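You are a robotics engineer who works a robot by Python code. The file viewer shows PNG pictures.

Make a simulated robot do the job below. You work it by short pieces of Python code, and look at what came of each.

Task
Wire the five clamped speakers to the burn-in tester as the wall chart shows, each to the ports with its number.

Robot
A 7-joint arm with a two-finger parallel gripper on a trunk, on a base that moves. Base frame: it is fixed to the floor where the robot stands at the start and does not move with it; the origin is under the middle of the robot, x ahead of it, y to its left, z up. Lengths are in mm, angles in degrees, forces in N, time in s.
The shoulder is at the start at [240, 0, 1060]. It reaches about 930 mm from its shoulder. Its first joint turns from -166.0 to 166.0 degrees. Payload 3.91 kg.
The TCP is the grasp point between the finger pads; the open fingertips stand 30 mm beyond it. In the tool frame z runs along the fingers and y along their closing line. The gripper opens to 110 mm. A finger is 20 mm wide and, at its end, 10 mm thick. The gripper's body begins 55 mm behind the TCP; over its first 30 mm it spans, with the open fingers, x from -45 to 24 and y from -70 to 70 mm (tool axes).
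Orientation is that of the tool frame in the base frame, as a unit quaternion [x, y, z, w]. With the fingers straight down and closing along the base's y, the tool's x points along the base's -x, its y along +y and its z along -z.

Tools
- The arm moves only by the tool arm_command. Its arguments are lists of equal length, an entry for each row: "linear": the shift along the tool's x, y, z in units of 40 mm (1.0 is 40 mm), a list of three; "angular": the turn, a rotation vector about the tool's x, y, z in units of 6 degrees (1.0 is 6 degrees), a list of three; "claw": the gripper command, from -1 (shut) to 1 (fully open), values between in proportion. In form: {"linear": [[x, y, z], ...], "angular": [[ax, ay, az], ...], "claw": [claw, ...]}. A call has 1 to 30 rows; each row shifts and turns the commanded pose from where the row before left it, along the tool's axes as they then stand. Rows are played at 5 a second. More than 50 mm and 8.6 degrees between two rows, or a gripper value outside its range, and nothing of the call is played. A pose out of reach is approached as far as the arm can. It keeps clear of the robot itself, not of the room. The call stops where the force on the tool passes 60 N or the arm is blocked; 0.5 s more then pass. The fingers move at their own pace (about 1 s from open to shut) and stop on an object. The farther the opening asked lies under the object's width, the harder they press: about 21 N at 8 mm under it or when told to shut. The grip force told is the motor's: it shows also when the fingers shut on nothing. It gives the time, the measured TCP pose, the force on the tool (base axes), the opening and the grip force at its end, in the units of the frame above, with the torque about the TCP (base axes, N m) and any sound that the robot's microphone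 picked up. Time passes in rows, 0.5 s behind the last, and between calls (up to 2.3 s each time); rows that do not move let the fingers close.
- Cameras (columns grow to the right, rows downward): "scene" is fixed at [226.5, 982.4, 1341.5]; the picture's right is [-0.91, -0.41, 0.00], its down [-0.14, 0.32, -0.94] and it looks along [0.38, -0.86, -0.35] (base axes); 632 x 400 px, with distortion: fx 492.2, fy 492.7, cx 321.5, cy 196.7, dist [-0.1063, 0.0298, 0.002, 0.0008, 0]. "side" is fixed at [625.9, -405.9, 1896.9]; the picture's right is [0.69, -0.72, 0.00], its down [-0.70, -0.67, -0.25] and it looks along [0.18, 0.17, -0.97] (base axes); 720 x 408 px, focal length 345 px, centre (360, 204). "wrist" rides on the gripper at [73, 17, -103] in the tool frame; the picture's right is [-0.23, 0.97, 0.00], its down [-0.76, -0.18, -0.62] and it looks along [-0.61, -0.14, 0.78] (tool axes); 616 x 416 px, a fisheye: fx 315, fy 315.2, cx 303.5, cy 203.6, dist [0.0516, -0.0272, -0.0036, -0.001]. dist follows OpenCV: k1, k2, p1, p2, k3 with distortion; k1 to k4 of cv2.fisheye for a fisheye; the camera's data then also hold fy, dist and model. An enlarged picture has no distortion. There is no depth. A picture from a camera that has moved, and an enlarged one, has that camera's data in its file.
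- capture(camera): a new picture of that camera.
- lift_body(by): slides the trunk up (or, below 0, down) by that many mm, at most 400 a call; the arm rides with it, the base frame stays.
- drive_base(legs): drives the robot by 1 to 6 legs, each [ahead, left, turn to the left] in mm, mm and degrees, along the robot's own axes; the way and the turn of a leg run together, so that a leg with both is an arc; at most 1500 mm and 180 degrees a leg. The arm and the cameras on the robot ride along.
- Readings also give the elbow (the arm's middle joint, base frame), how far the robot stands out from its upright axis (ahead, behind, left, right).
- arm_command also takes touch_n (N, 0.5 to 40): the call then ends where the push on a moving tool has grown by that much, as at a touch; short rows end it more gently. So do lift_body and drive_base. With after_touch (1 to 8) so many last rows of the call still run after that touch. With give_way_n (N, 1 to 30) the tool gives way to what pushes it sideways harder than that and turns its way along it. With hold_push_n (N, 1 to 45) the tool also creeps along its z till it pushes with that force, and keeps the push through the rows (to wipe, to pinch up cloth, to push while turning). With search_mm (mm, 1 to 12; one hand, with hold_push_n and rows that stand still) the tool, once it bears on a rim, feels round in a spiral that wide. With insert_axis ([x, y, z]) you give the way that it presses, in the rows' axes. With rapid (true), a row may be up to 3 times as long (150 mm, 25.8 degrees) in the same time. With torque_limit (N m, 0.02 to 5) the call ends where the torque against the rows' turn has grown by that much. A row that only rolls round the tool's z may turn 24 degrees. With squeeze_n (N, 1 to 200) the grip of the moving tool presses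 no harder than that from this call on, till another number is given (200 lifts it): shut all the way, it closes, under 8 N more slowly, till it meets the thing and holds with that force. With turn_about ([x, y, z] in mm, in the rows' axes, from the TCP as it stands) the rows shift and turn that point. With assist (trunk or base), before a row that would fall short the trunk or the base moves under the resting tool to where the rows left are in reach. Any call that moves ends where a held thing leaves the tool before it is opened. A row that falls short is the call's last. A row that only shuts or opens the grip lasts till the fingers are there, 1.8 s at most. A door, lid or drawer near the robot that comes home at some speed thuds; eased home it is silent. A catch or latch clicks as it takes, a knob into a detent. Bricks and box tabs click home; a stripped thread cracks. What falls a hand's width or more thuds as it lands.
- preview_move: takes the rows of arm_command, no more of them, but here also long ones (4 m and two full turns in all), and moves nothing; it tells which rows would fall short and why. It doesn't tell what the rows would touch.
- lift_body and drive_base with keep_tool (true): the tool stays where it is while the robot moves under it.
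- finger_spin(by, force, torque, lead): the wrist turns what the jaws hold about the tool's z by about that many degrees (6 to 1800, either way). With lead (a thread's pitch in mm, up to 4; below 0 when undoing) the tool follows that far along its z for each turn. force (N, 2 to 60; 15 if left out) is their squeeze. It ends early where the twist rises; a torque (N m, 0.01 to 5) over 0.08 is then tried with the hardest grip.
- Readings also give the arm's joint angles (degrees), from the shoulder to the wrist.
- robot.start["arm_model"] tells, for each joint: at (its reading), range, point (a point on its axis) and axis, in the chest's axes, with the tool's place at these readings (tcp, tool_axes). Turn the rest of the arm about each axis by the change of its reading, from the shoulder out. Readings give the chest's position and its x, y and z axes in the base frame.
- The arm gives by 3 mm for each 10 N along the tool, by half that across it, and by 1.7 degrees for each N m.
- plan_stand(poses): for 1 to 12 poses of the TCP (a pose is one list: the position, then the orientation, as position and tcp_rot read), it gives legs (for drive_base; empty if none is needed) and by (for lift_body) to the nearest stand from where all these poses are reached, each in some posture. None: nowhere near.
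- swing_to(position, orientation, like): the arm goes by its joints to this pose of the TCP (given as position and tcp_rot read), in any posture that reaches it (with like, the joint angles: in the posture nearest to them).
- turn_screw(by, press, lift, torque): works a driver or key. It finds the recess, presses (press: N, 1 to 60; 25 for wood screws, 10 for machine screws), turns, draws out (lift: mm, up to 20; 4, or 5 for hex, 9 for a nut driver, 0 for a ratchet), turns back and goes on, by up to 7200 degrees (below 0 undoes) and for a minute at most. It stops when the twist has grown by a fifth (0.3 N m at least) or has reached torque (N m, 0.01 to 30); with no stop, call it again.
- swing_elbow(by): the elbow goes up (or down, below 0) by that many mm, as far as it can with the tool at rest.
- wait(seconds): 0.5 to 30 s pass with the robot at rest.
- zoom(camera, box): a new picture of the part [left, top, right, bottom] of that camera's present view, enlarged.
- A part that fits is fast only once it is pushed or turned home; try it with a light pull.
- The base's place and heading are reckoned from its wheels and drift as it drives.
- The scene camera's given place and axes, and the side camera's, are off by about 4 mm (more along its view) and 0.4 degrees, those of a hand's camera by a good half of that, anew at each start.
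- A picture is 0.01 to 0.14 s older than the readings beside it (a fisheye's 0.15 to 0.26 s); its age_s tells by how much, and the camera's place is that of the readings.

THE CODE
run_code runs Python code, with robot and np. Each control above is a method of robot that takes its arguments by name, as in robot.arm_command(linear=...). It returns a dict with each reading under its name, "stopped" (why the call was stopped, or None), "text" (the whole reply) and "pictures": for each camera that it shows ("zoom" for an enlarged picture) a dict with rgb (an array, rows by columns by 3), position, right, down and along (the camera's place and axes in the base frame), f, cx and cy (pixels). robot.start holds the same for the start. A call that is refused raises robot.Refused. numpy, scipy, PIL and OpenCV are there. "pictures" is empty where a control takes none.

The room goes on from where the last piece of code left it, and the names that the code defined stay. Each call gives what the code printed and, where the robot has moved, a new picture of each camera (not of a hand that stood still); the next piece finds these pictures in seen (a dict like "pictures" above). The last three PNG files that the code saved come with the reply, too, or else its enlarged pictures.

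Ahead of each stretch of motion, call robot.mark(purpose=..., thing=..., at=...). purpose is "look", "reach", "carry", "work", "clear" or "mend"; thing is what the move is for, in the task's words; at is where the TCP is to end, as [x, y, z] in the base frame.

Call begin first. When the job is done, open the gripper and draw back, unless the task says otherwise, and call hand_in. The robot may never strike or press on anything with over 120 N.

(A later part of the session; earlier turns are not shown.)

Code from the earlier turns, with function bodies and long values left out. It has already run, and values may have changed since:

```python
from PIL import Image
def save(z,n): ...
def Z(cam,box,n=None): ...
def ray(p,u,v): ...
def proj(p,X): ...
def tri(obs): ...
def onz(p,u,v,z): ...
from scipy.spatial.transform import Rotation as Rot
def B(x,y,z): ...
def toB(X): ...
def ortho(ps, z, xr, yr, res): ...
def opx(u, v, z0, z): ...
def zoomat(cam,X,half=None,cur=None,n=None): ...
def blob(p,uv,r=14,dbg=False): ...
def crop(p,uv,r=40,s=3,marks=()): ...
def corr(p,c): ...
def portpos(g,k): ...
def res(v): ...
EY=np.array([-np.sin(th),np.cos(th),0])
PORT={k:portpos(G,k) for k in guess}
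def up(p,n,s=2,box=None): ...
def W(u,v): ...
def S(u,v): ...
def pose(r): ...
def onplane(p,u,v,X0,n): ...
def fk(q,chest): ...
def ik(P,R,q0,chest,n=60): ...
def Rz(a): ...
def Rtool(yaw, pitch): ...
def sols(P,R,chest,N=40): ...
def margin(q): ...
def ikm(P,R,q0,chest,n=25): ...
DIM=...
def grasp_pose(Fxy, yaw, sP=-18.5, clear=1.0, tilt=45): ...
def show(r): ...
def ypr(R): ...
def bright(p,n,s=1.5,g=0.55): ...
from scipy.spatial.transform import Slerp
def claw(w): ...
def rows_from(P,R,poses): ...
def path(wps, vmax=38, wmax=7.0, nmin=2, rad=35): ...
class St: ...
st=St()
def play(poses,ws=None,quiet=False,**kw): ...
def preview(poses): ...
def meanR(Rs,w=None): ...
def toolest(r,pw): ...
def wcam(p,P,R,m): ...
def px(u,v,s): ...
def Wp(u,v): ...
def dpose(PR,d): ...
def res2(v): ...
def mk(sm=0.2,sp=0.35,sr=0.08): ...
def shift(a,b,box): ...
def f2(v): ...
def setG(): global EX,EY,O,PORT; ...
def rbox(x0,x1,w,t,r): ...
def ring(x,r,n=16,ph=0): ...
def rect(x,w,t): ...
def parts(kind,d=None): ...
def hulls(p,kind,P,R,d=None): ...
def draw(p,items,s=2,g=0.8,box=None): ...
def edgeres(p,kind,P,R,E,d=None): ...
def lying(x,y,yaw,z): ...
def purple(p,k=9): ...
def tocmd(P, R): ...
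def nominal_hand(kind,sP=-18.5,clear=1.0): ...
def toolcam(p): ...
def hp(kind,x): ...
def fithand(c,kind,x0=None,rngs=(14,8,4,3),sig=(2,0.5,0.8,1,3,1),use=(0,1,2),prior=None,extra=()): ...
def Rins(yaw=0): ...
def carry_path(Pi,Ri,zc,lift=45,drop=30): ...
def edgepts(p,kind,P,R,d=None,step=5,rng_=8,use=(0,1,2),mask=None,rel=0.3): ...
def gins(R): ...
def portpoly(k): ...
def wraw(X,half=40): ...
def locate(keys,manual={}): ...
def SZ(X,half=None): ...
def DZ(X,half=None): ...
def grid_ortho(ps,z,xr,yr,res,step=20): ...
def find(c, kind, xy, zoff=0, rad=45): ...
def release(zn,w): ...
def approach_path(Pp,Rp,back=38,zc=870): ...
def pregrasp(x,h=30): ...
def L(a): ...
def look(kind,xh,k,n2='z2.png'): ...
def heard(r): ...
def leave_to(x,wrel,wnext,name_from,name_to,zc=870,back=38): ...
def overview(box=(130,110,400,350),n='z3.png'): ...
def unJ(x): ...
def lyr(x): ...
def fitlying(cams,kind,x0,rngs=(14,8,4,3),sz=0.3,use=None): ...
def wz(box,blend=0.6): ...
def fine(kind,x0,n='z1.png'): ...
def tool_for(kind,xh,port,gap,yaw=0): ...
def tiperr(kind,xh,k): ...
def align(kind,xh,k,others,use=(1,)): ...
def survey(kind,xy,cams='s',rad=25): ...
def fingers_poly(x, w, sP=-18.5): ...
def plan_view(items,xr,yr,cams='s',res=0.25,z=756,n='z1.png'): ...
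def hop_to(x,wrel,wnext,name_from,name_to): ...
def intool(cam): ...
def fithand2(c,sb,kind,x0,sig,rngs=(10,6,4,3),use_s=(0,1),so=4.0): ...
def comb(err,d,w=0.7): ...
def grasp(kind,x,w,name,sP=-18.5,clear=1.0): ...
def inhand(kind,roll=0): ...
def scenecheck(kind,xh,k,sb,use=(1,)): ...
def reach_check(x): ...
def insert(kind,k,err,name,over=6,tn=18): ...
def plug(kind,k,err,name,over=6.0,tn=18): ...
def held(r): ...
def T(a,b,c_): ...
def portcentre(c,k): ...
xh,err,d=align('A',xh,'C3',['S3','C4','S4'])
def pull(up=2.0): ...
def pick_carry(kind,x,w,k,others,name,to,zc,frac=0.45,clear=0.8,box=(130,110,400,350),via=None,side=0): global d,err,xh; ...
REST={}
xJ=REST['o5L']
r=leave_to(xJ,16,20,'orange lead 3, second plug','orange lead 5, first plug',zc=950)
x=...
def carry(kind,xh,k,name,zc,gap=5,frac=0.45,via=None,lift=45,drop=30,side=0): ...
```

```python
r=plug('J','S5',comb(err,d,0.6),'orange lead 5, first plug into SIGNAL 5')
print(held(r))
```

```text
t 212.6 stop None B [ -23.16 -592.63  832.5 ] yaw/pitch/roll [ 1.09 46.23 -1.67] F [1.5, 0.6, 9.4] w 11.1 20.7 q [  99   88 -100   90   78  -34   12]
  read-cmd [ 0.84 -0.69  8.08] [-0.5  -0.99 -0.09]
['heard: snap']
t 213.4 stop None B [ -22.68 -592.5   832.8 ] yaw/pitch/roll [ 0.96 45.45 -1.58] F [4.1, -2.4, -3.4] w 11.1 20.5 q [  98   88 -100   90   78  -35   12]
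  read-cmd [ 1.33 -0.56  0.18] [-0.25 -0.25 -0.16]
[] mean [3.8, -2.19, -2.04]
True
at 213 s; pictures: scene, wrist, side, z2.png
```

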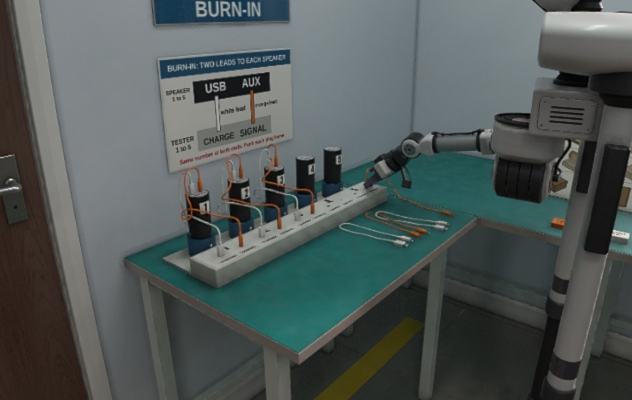

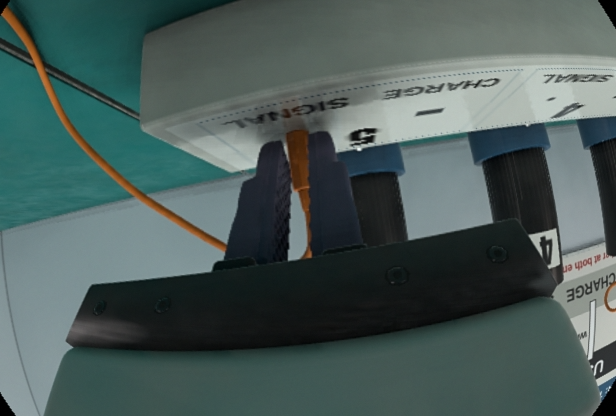

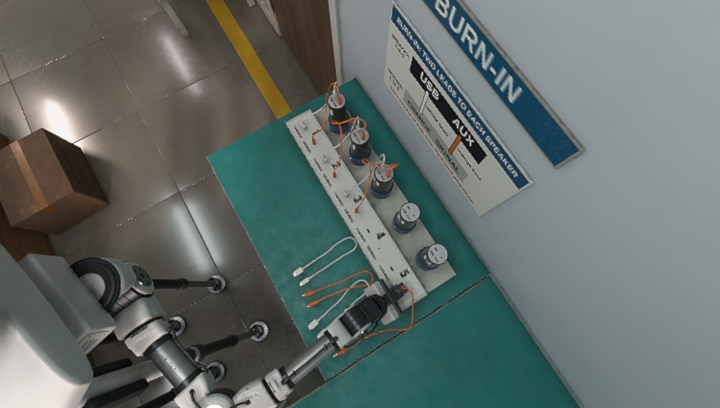

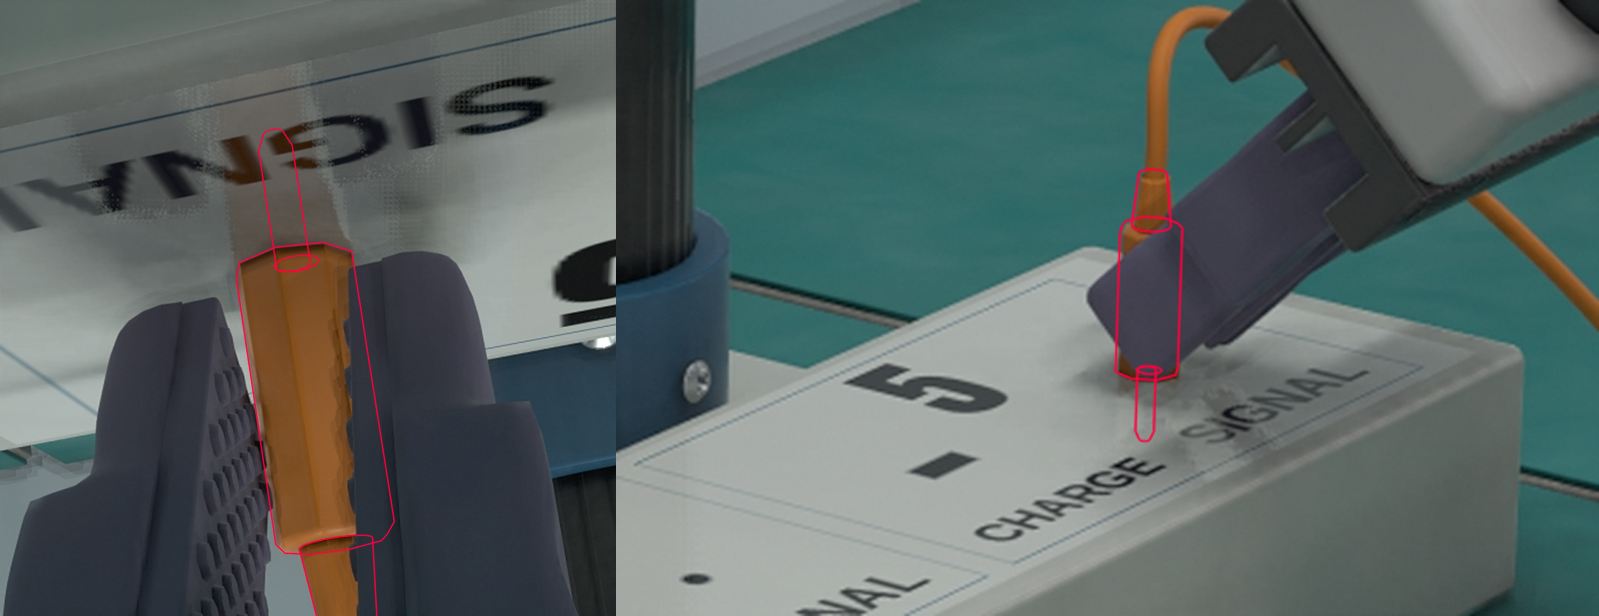

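```python
overview((350,170,480,260))
```

```text
at 213 s; pictures: z3.png
```

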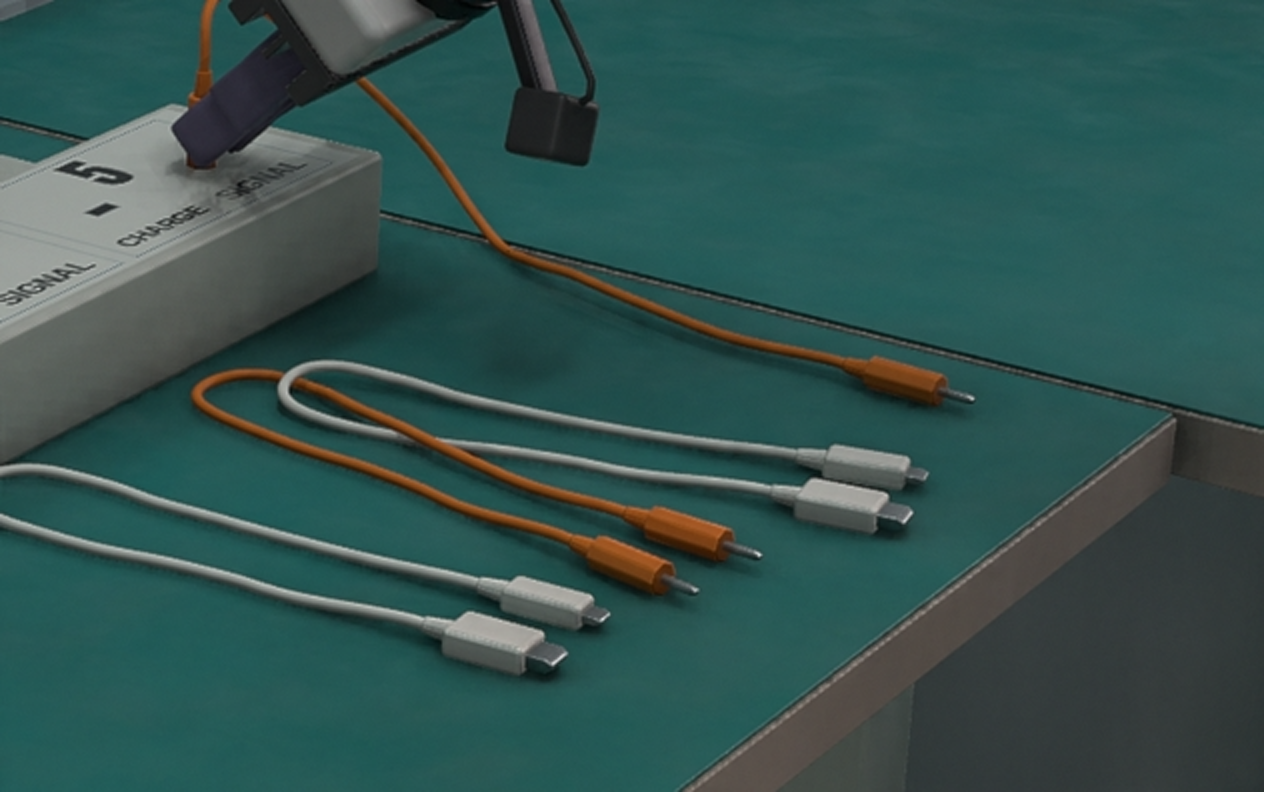

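```python
x,im=survey('J',(-270,-660),rad=40);Image.fromarray(im).save('z2.png')
```

```text
J at [-276.41 -658.5    -3.03  755.74   12.38] 0.18 62
at 213 s; pictures: z2.png
```

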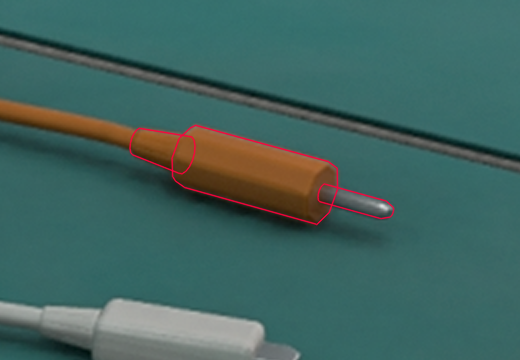

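```python
r=leave_to(x,21,23,'orange lead 5, first plug','orange lead 5, second plug',zc=870)
if r is not None:
    x=fine('J',x);overview((330,130,490,260))
```

```text
released 20.8 [-0.7, -0.3, 0.5] []
t 218.4 stop None B [-243.65 -660.1   809.9 ] yaw/pitch/roll [ -2.97 -44.86  -0.09] F [0.0, 0.4, 0.1] w 22.7 0.1 q [  80   96 -121   58  104 -112  -11]
  read-cmd [0.16 0.12 0.62] [-0.1  -0.11  0.13]
[]
fine [-276.03 -657.33   -3.73  755.75    6.86] 0.14 244 moved [ 0.39  1.17 -0.7 ]
at 218 s; pictures: scene, wrist, side, z1.png, z3.png
```

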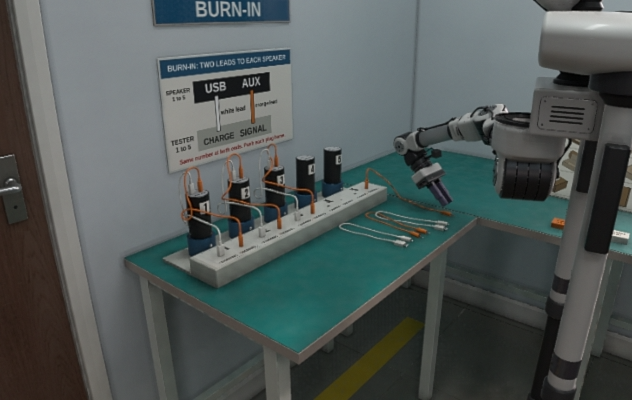

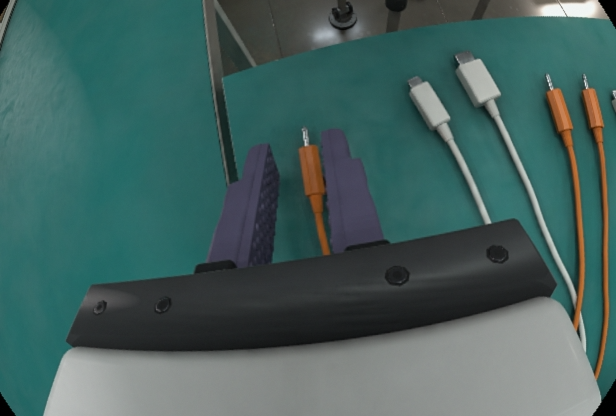

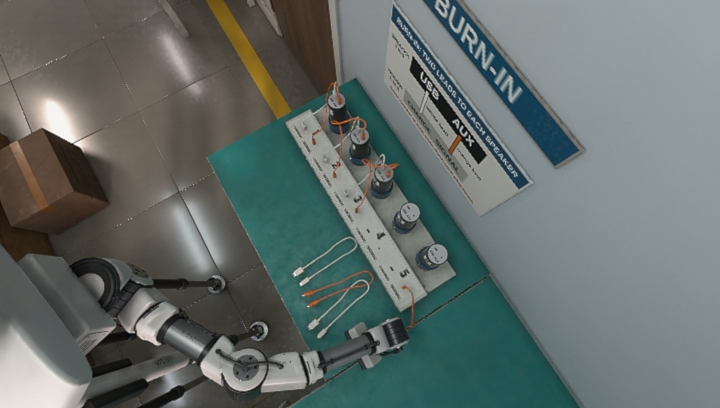

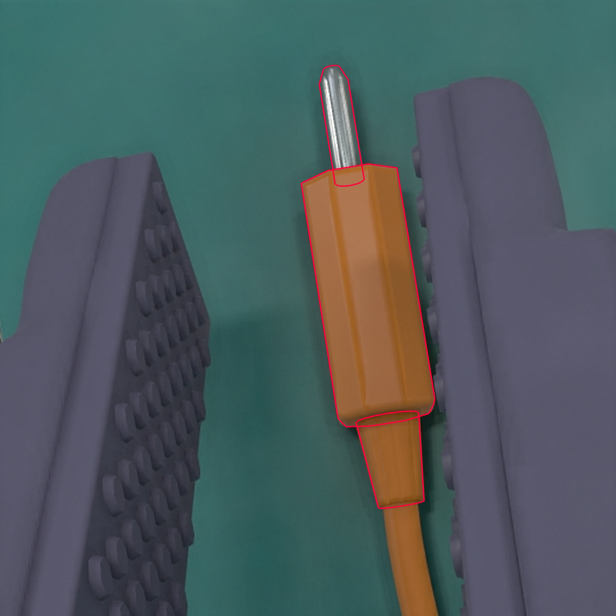

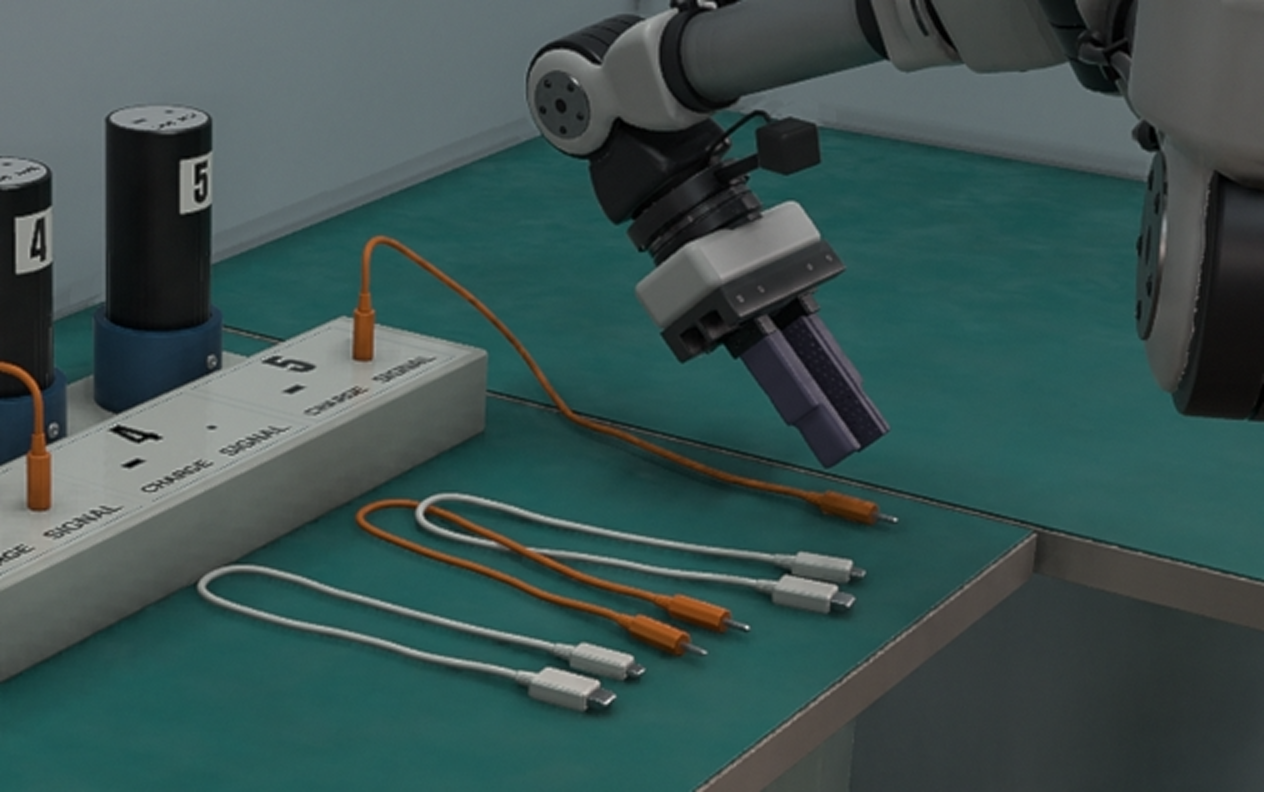

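```python
Pg,Rg=grasp_pose(B(x[0],x[1],0),x[2],clear=0.5);Pc,Rc=tocmd(Pg,Rg)
ps=path([(st.P,st.R),(Pc,Rc)],vmax=12);lin,ang=rows_from(st.P,st.R,ps)
t=robot.preview_move(linear=lin,angular=ang,claw=[0]*len(lin))['text'];print(t)
if 'every row is in reach' in t:
    pick_carry('J',x,23,'A5',['U5','A4'],'orange lead 5, second plug','AUX of speaker 5',zc=975,clear=0.5,box=(270,100,470,260),via=15)
```

```text
every row is in reach
move [ -0.26   0.92 -30.61]
t 221.1 stop None B [-244.01 -660.3   779.8 ] yaw/pitch/roll [ -3.93 -44.92  -0.  ] F [0.0, 0.6, 0.1] w 10.7 21.0 q [  79   93 -122   55  104 -110  -11]
  read-cmd [ 0.06 -1.    1.13] [-0.14 -0.22 -0.07]
inhand [ 0.95  0.03 -0.08  4.96  0.05 -0.07] 0.43 236 | two cams [ 0.91  0.04 -0.01  5.83  0.19  0.01 -0.01 -1.72] 0.35 [226, 60] | plug [-276.8  -657.57  755.22] tool [ -3.92 -44.9   -0.04]
t 225.4 stop None B [  97.49 -574.1   978.  ] yaw/pitch/roll [-0.21 45.24 -0.24] F [-0.3, -0.4, -0.5] w 10.7 20.9 q [ 79  98 -93  65  97 -46   2]
  read-cmd [-0.13 -0.7   1.05] [-0.21 -0.24 -0.38]
[]
A5 area 1.01 dpx [-0.1   7.38]
U5 area 0.9 dpx [-2.52  9.76]
A4 area 1.0 dpx [-10.24   7.28]
pose corr [-1.05  0.19 -0.01] [0.02 0.02 0.07] res [ 0.1  0.5 -0.3 -0.6  0.1  0.1]
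inhand now [0.83 0.08 0.1  7.32 0.02 0.13] 0.12 196
tip err [-1.28 -0.46  5.82] lean ex,ey / yaw [ 0.22 -0.33 -7.67]
scene: port px [ 1.4  -0.41] area 0.92 depth shift along wrist ray [0.33] 28
at 226 s; pictures: scene, wrist, side, z2.png, z1.png, z3.png
```

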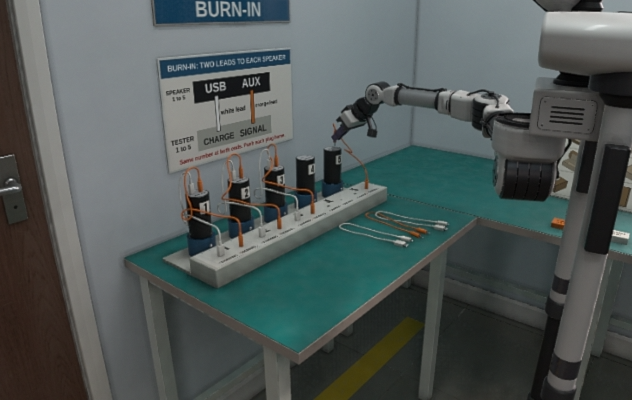

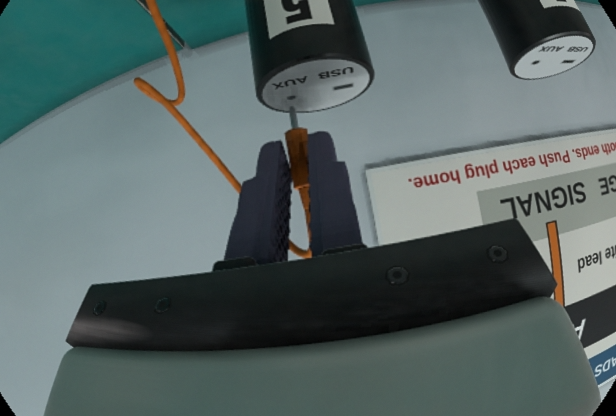

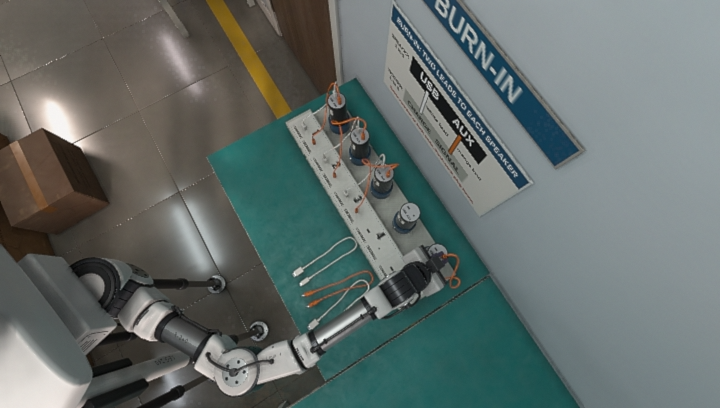

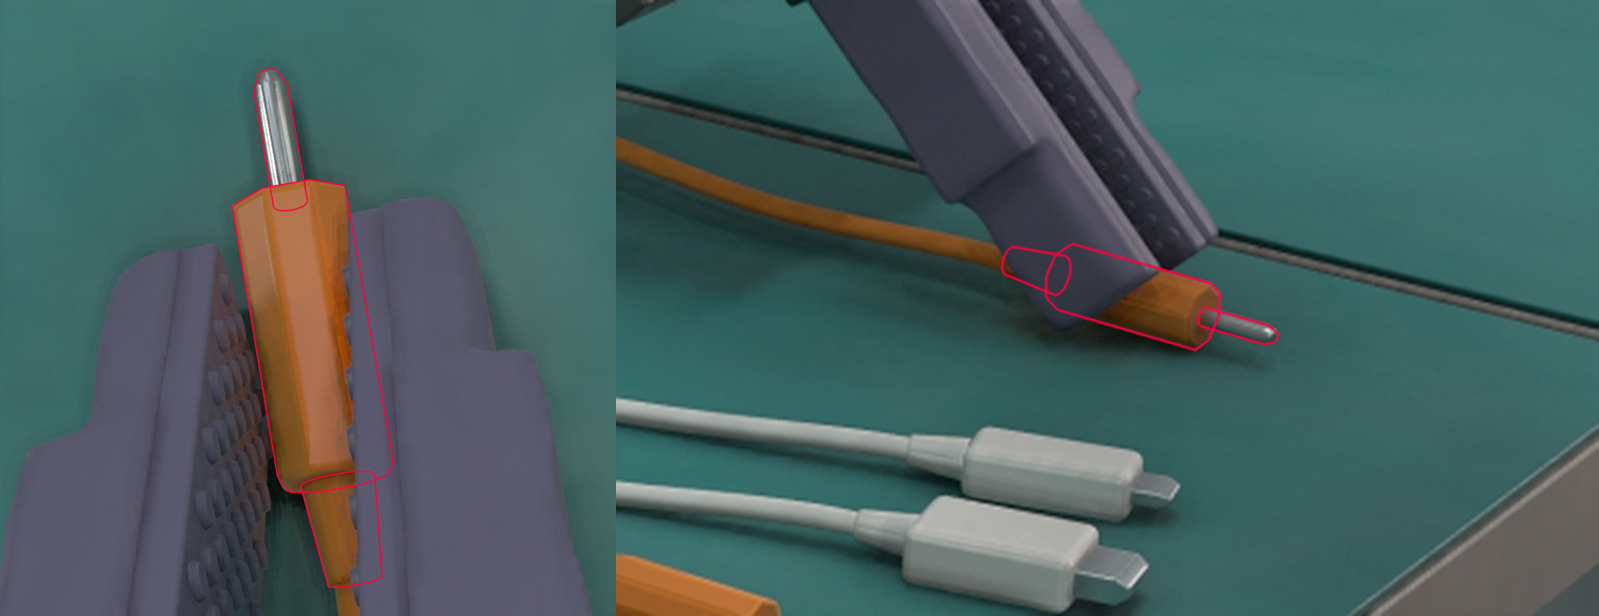

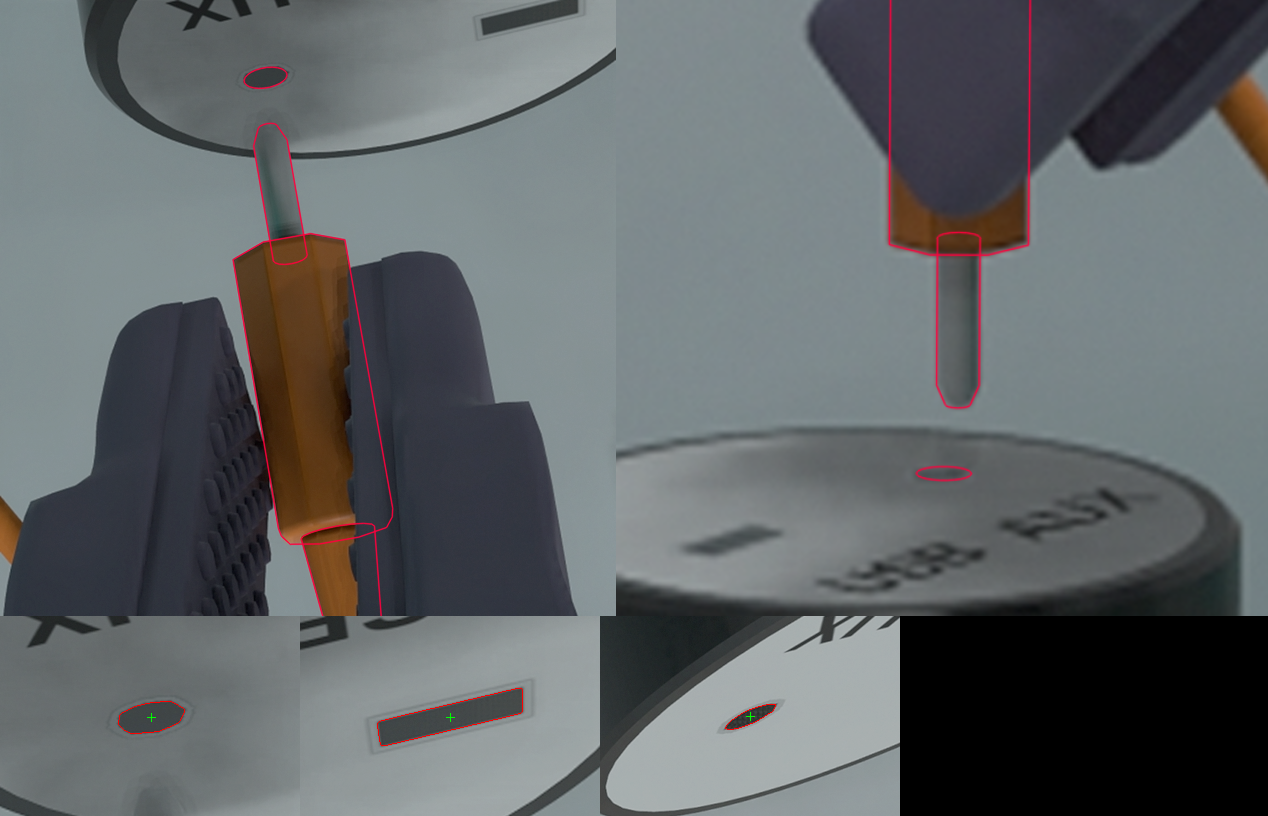

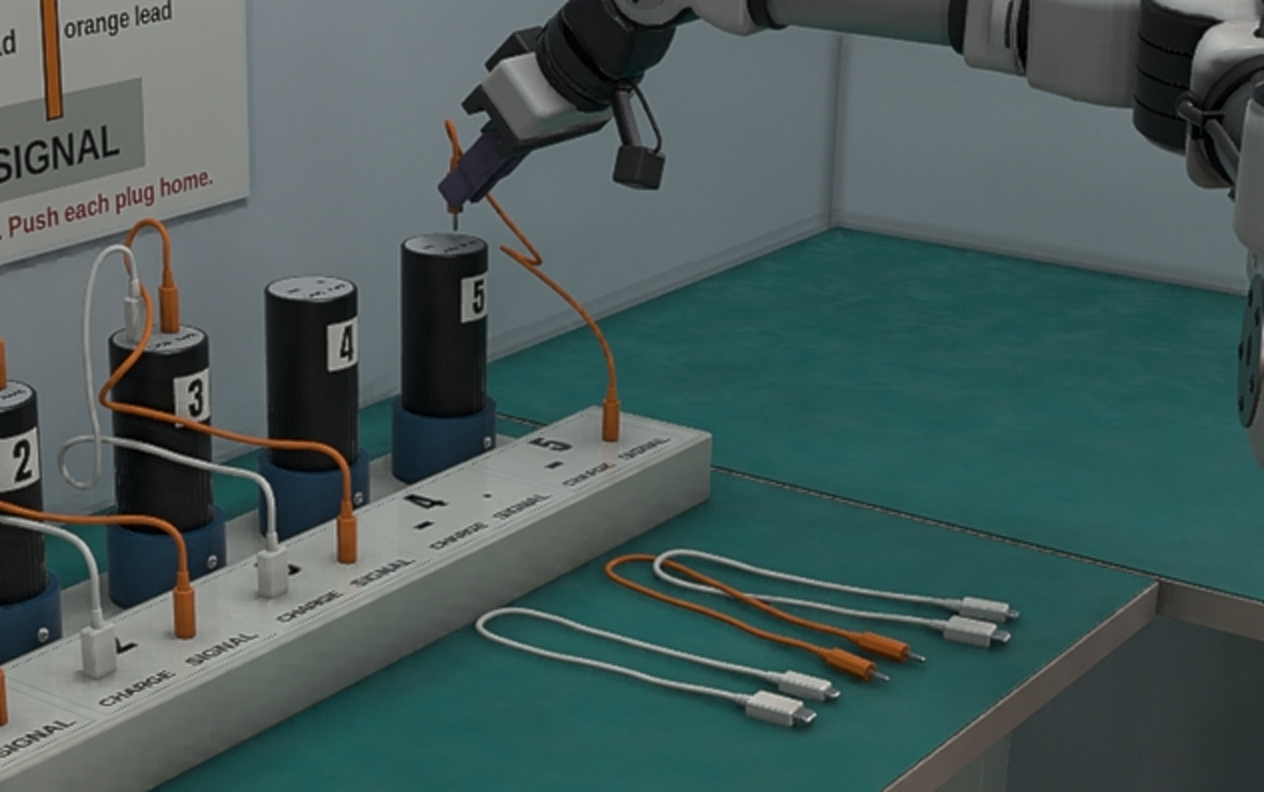

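```python
r=plug('J','A5',comb(err,d,0.6),'orange lead 5, second plug into AUX of speaker 5')
print(held(r))
plan_view([],(-335,-45),(-620,-340),cams='s',res=0.3,z=753,n='z1.png')
```

```text
t 228.3 stop None B [  97.72 -572.59  957.1 ] yaw/pitch/roll [ 0.01 45.86 -0.25] F [0.3, 0.5, 7.4] w 10.7 20.8 q [ 79  96 -93  66  95 -44   3]
  read-cmd [-1.    0.33  5.6 ] [-0.37 -0.84 -0.17]
['heard: snap']
t 229.2 stop None B [  99.27 -572.59  958.4 ] yaw/pitch/roll [-0.19 44.8   0.07] F [-0.7, 2.2, -6.1] w 10.7 21.1 q [ 78  97 -94  65  97 -45   2]
  read-cmd [ 0.55  0.33 -1.3 ] [ 0.12  0.13 -0.14]
[] mean [-1.42, 1.68, -4.9]
True
at 229 s; pictures: scene, wrist, side, z2.png, z1.png
```

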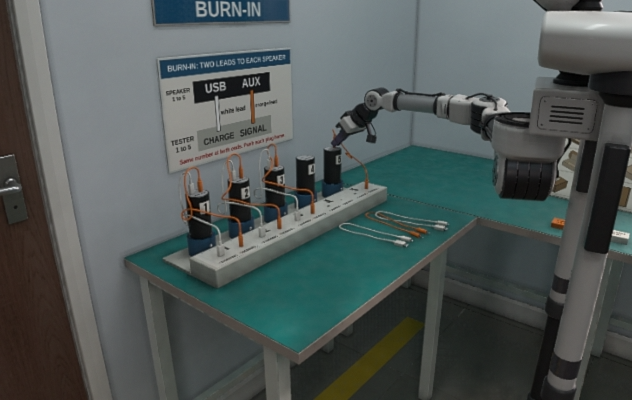

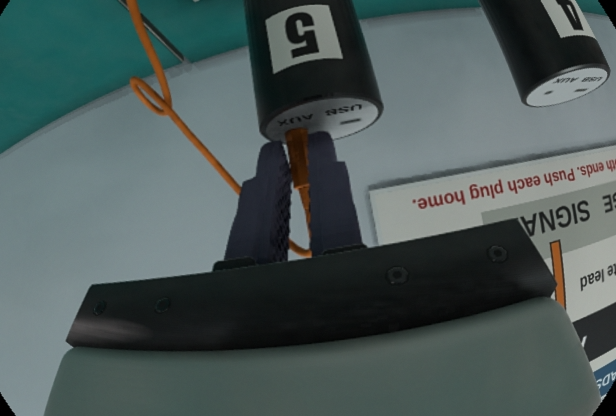

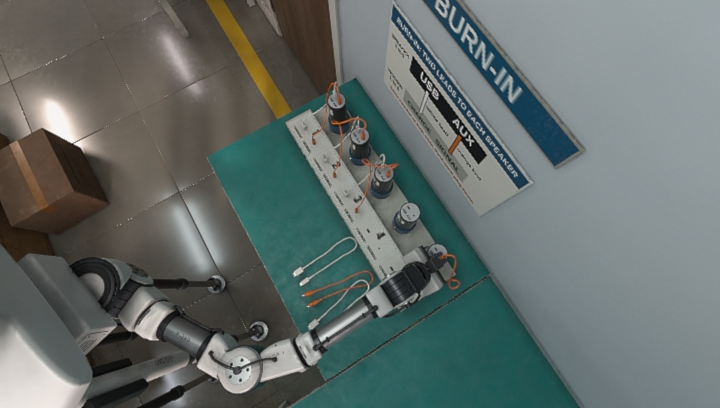

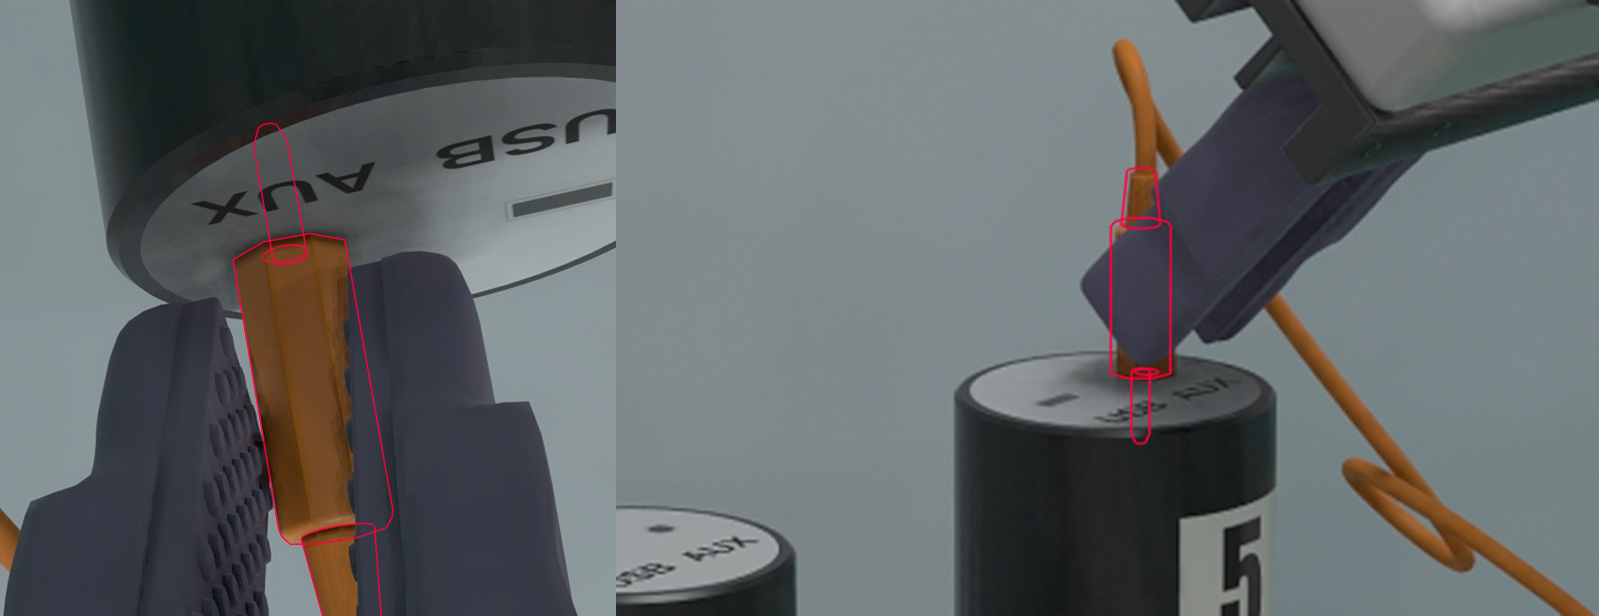

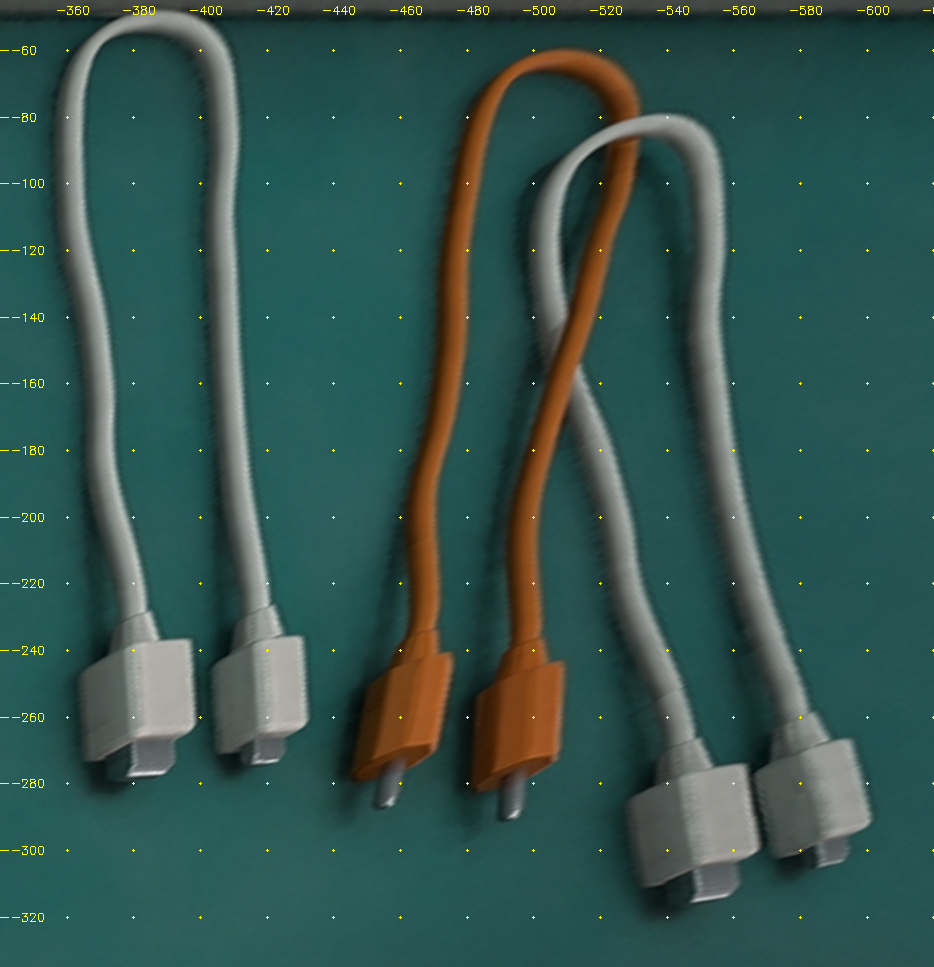

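```python
x,im=survey('J',(-265,-489),rad=12);Image.fromarray(im).save('z2.png')
if abs(x[0]+279.8)<3 and abs(x[1]+488.1)<4:
    r=leave_to(x,21,22,'orange lead 5, second plug','orange lead 4, plug lying across white lead 5',zc=950)
    if r is not None:
        x=fine('J',x);overview((290,120,490,270))
```

```text
J at [-279.61 -488.2    -4.08  755.74    9.48] 0.17 65
released 20.7 [0.2, 0.6, -0.8] []
t 234.4 stop None B [-246.36 -492.36  811.  ] yaw/pitch/roll [ -4.12 -44.68  -0.16] F [-0.8, -0.3, 0.6] w 21.7 0.0 q [  81  101 -118   88  118 -105   18]
  read-cmd [ 0.69 -1.84  1.72] [-0.21 -0.26  0.08]
[]
fine [-278.73 -487.03   -4.26  755.58   22.41] 0.18 157 moved [ 0.88  1.17 -0.18]
at 234 s; pictures: scene, wrist, side, z2.png, z1.png, z3.png
```

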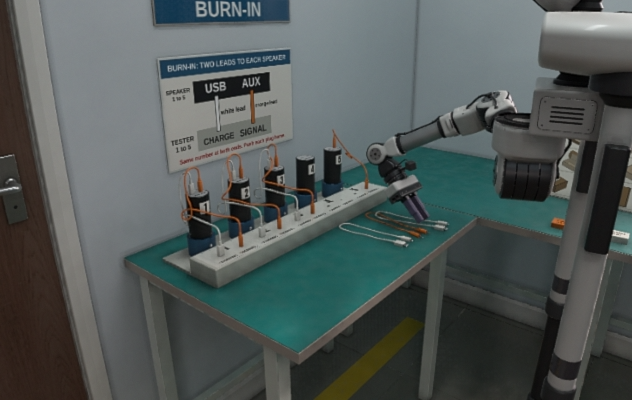

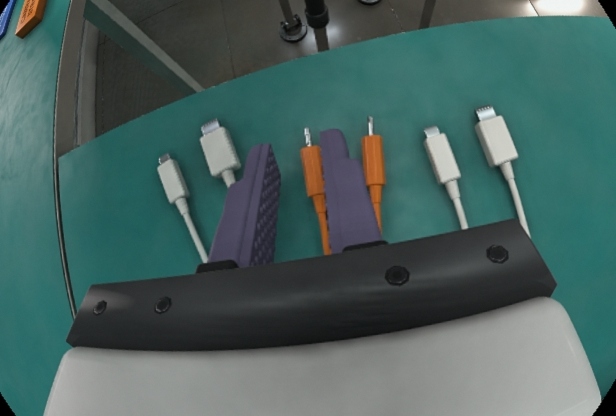

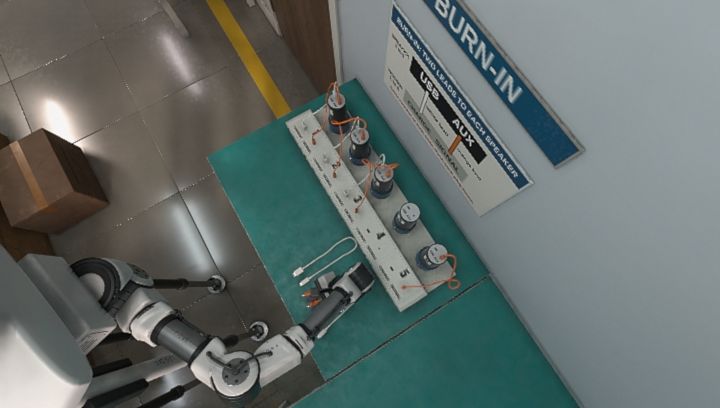

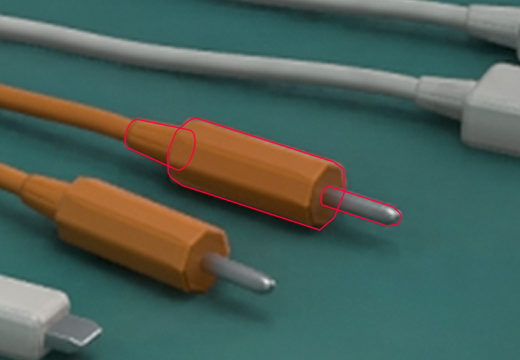

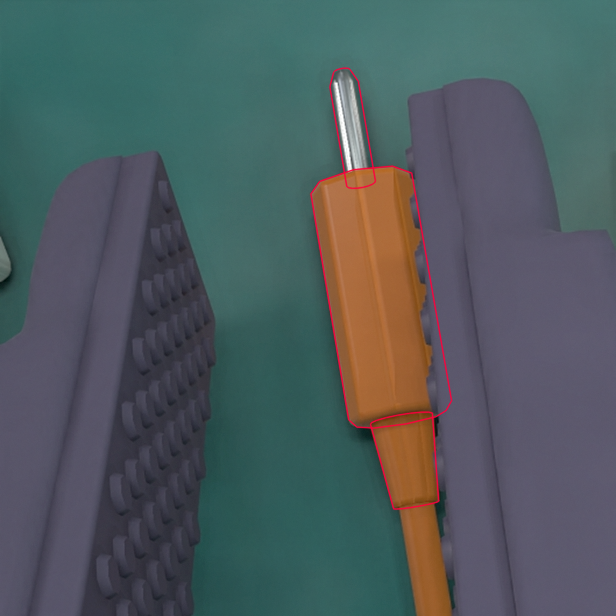

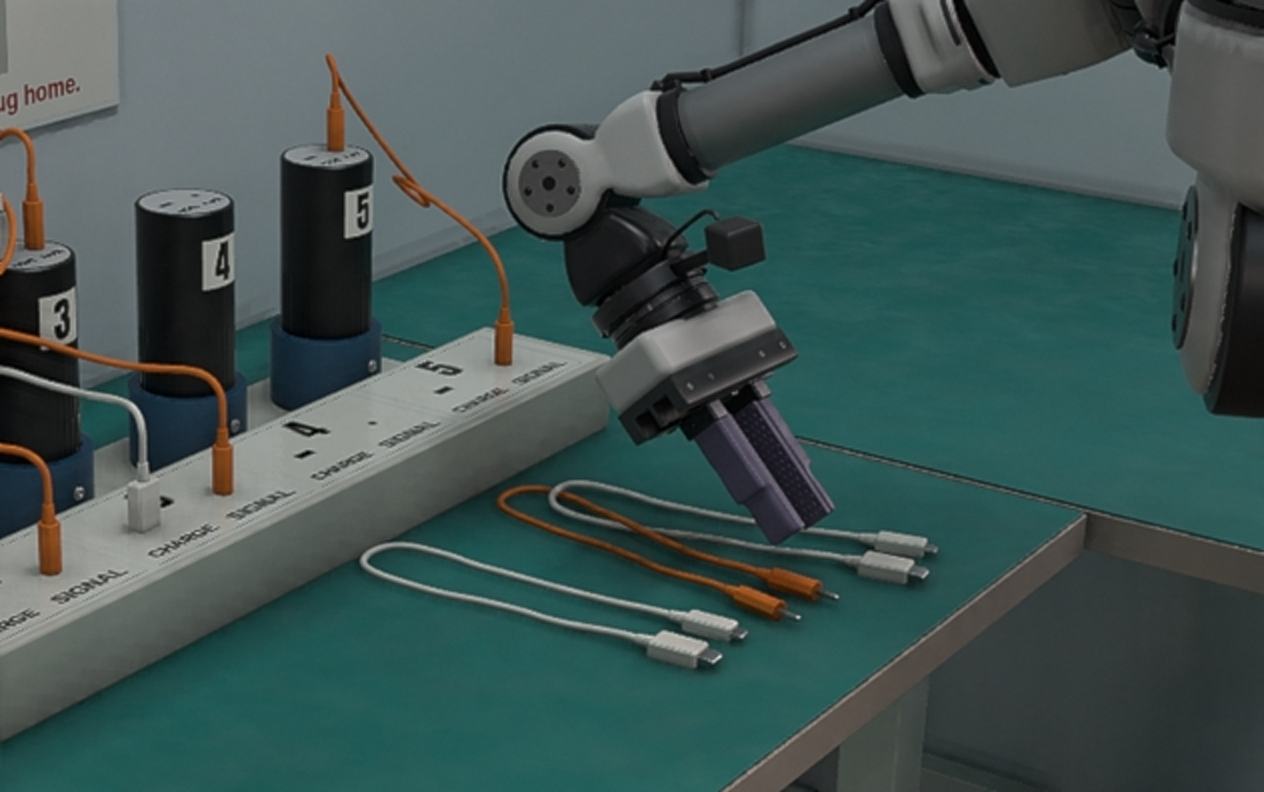

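```python
Pg,Rg=grasp_pose(B(x[0],x[1],0),x[2],clear=0.5)
Pd,Rd=grasp_pose(B(-259,-556.5,0),14,clear=0.5);Pd=Pd+[0,0,4.5]
ps=path([(st.P,st.R),(Pg,Rg),(Pg+[0,0,30],Rg),(Pd+[0,0,26],Rd),(Pd,Rd)],vmax=30,rad=5);lin,ang=rows_from(st.P,st.R,ps)
t=robot.preview_move(linear=lin,angular=ang,claw=[0]*len(lin))['text'];print(t)
if 'every row is in reach' in t:
    r=grasp('J',x,22,'orange lead 4, plug lying across white lead 5',clear=0.5)
    if not r['stopped'] and 9<r['gripper_width']<13:
        Pdc,Rdc=tocmd(Pd,Rd)
        robot.mark(purpose='carry',thing='orange lead 4, off white lead 5',at=L(Pd))
        ps=path([(st.P,st.R),(st.P+[0,0,30],st.R),(Pdc+[0,0,26],Rdc),(Pdc,Rdc)],vmax=20,rad=22)
        r=play(ps+[ps[-1]]*3,0);print(heard(r))
        plan_view([],(-335,-45),(-620,-420),cams='s',res=0.3,z=753,n='z1.png');overview((350,170,480,260))
```

```text
every row is in reach
move [  0.29   2.3  -31.39]
t 237.1 stop None B [-246.32 -489.35  778.2 ] yaw/pitch/roll [ -4.36 -44.98   0.19] F [-0.1, -0.4, 0.2] w 10.4 21.3 q [  80   98 -120   86  116 -104   18]
  read-cmd [ 0.44 -1.14  0.3 ] [-0.13 -0.3  -0.14]
STOP/guarded: stopped in row 9: the force on the tool passed its limit at 60 N (the readings are from after the stop); the commanded pose is now the measured one
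t 239.6 stop stopped in row 9: the force on the tool passed its limit at 60 N (the readings are from after the stop); the commanded pose is now the measured one B [-222.6  -543.29  778.4 ] yaw/pitch/roll [ 14.65 -47.9    1.46] F [-1.3, 0.4, 4.8] w 11.0 20.8 q [  75   98 -123   78  105 -108   -3]
['stops so far: 1, the hardest at 60 N', 'stopped in row 9: the force on the tool passed its limit at 60 N (the readings are from after the stop); the commanded pose is now the measured one']
at 240 s; hardest force stop 60 N; pictures: scene, wrist, side, z1.png, z3.png
```

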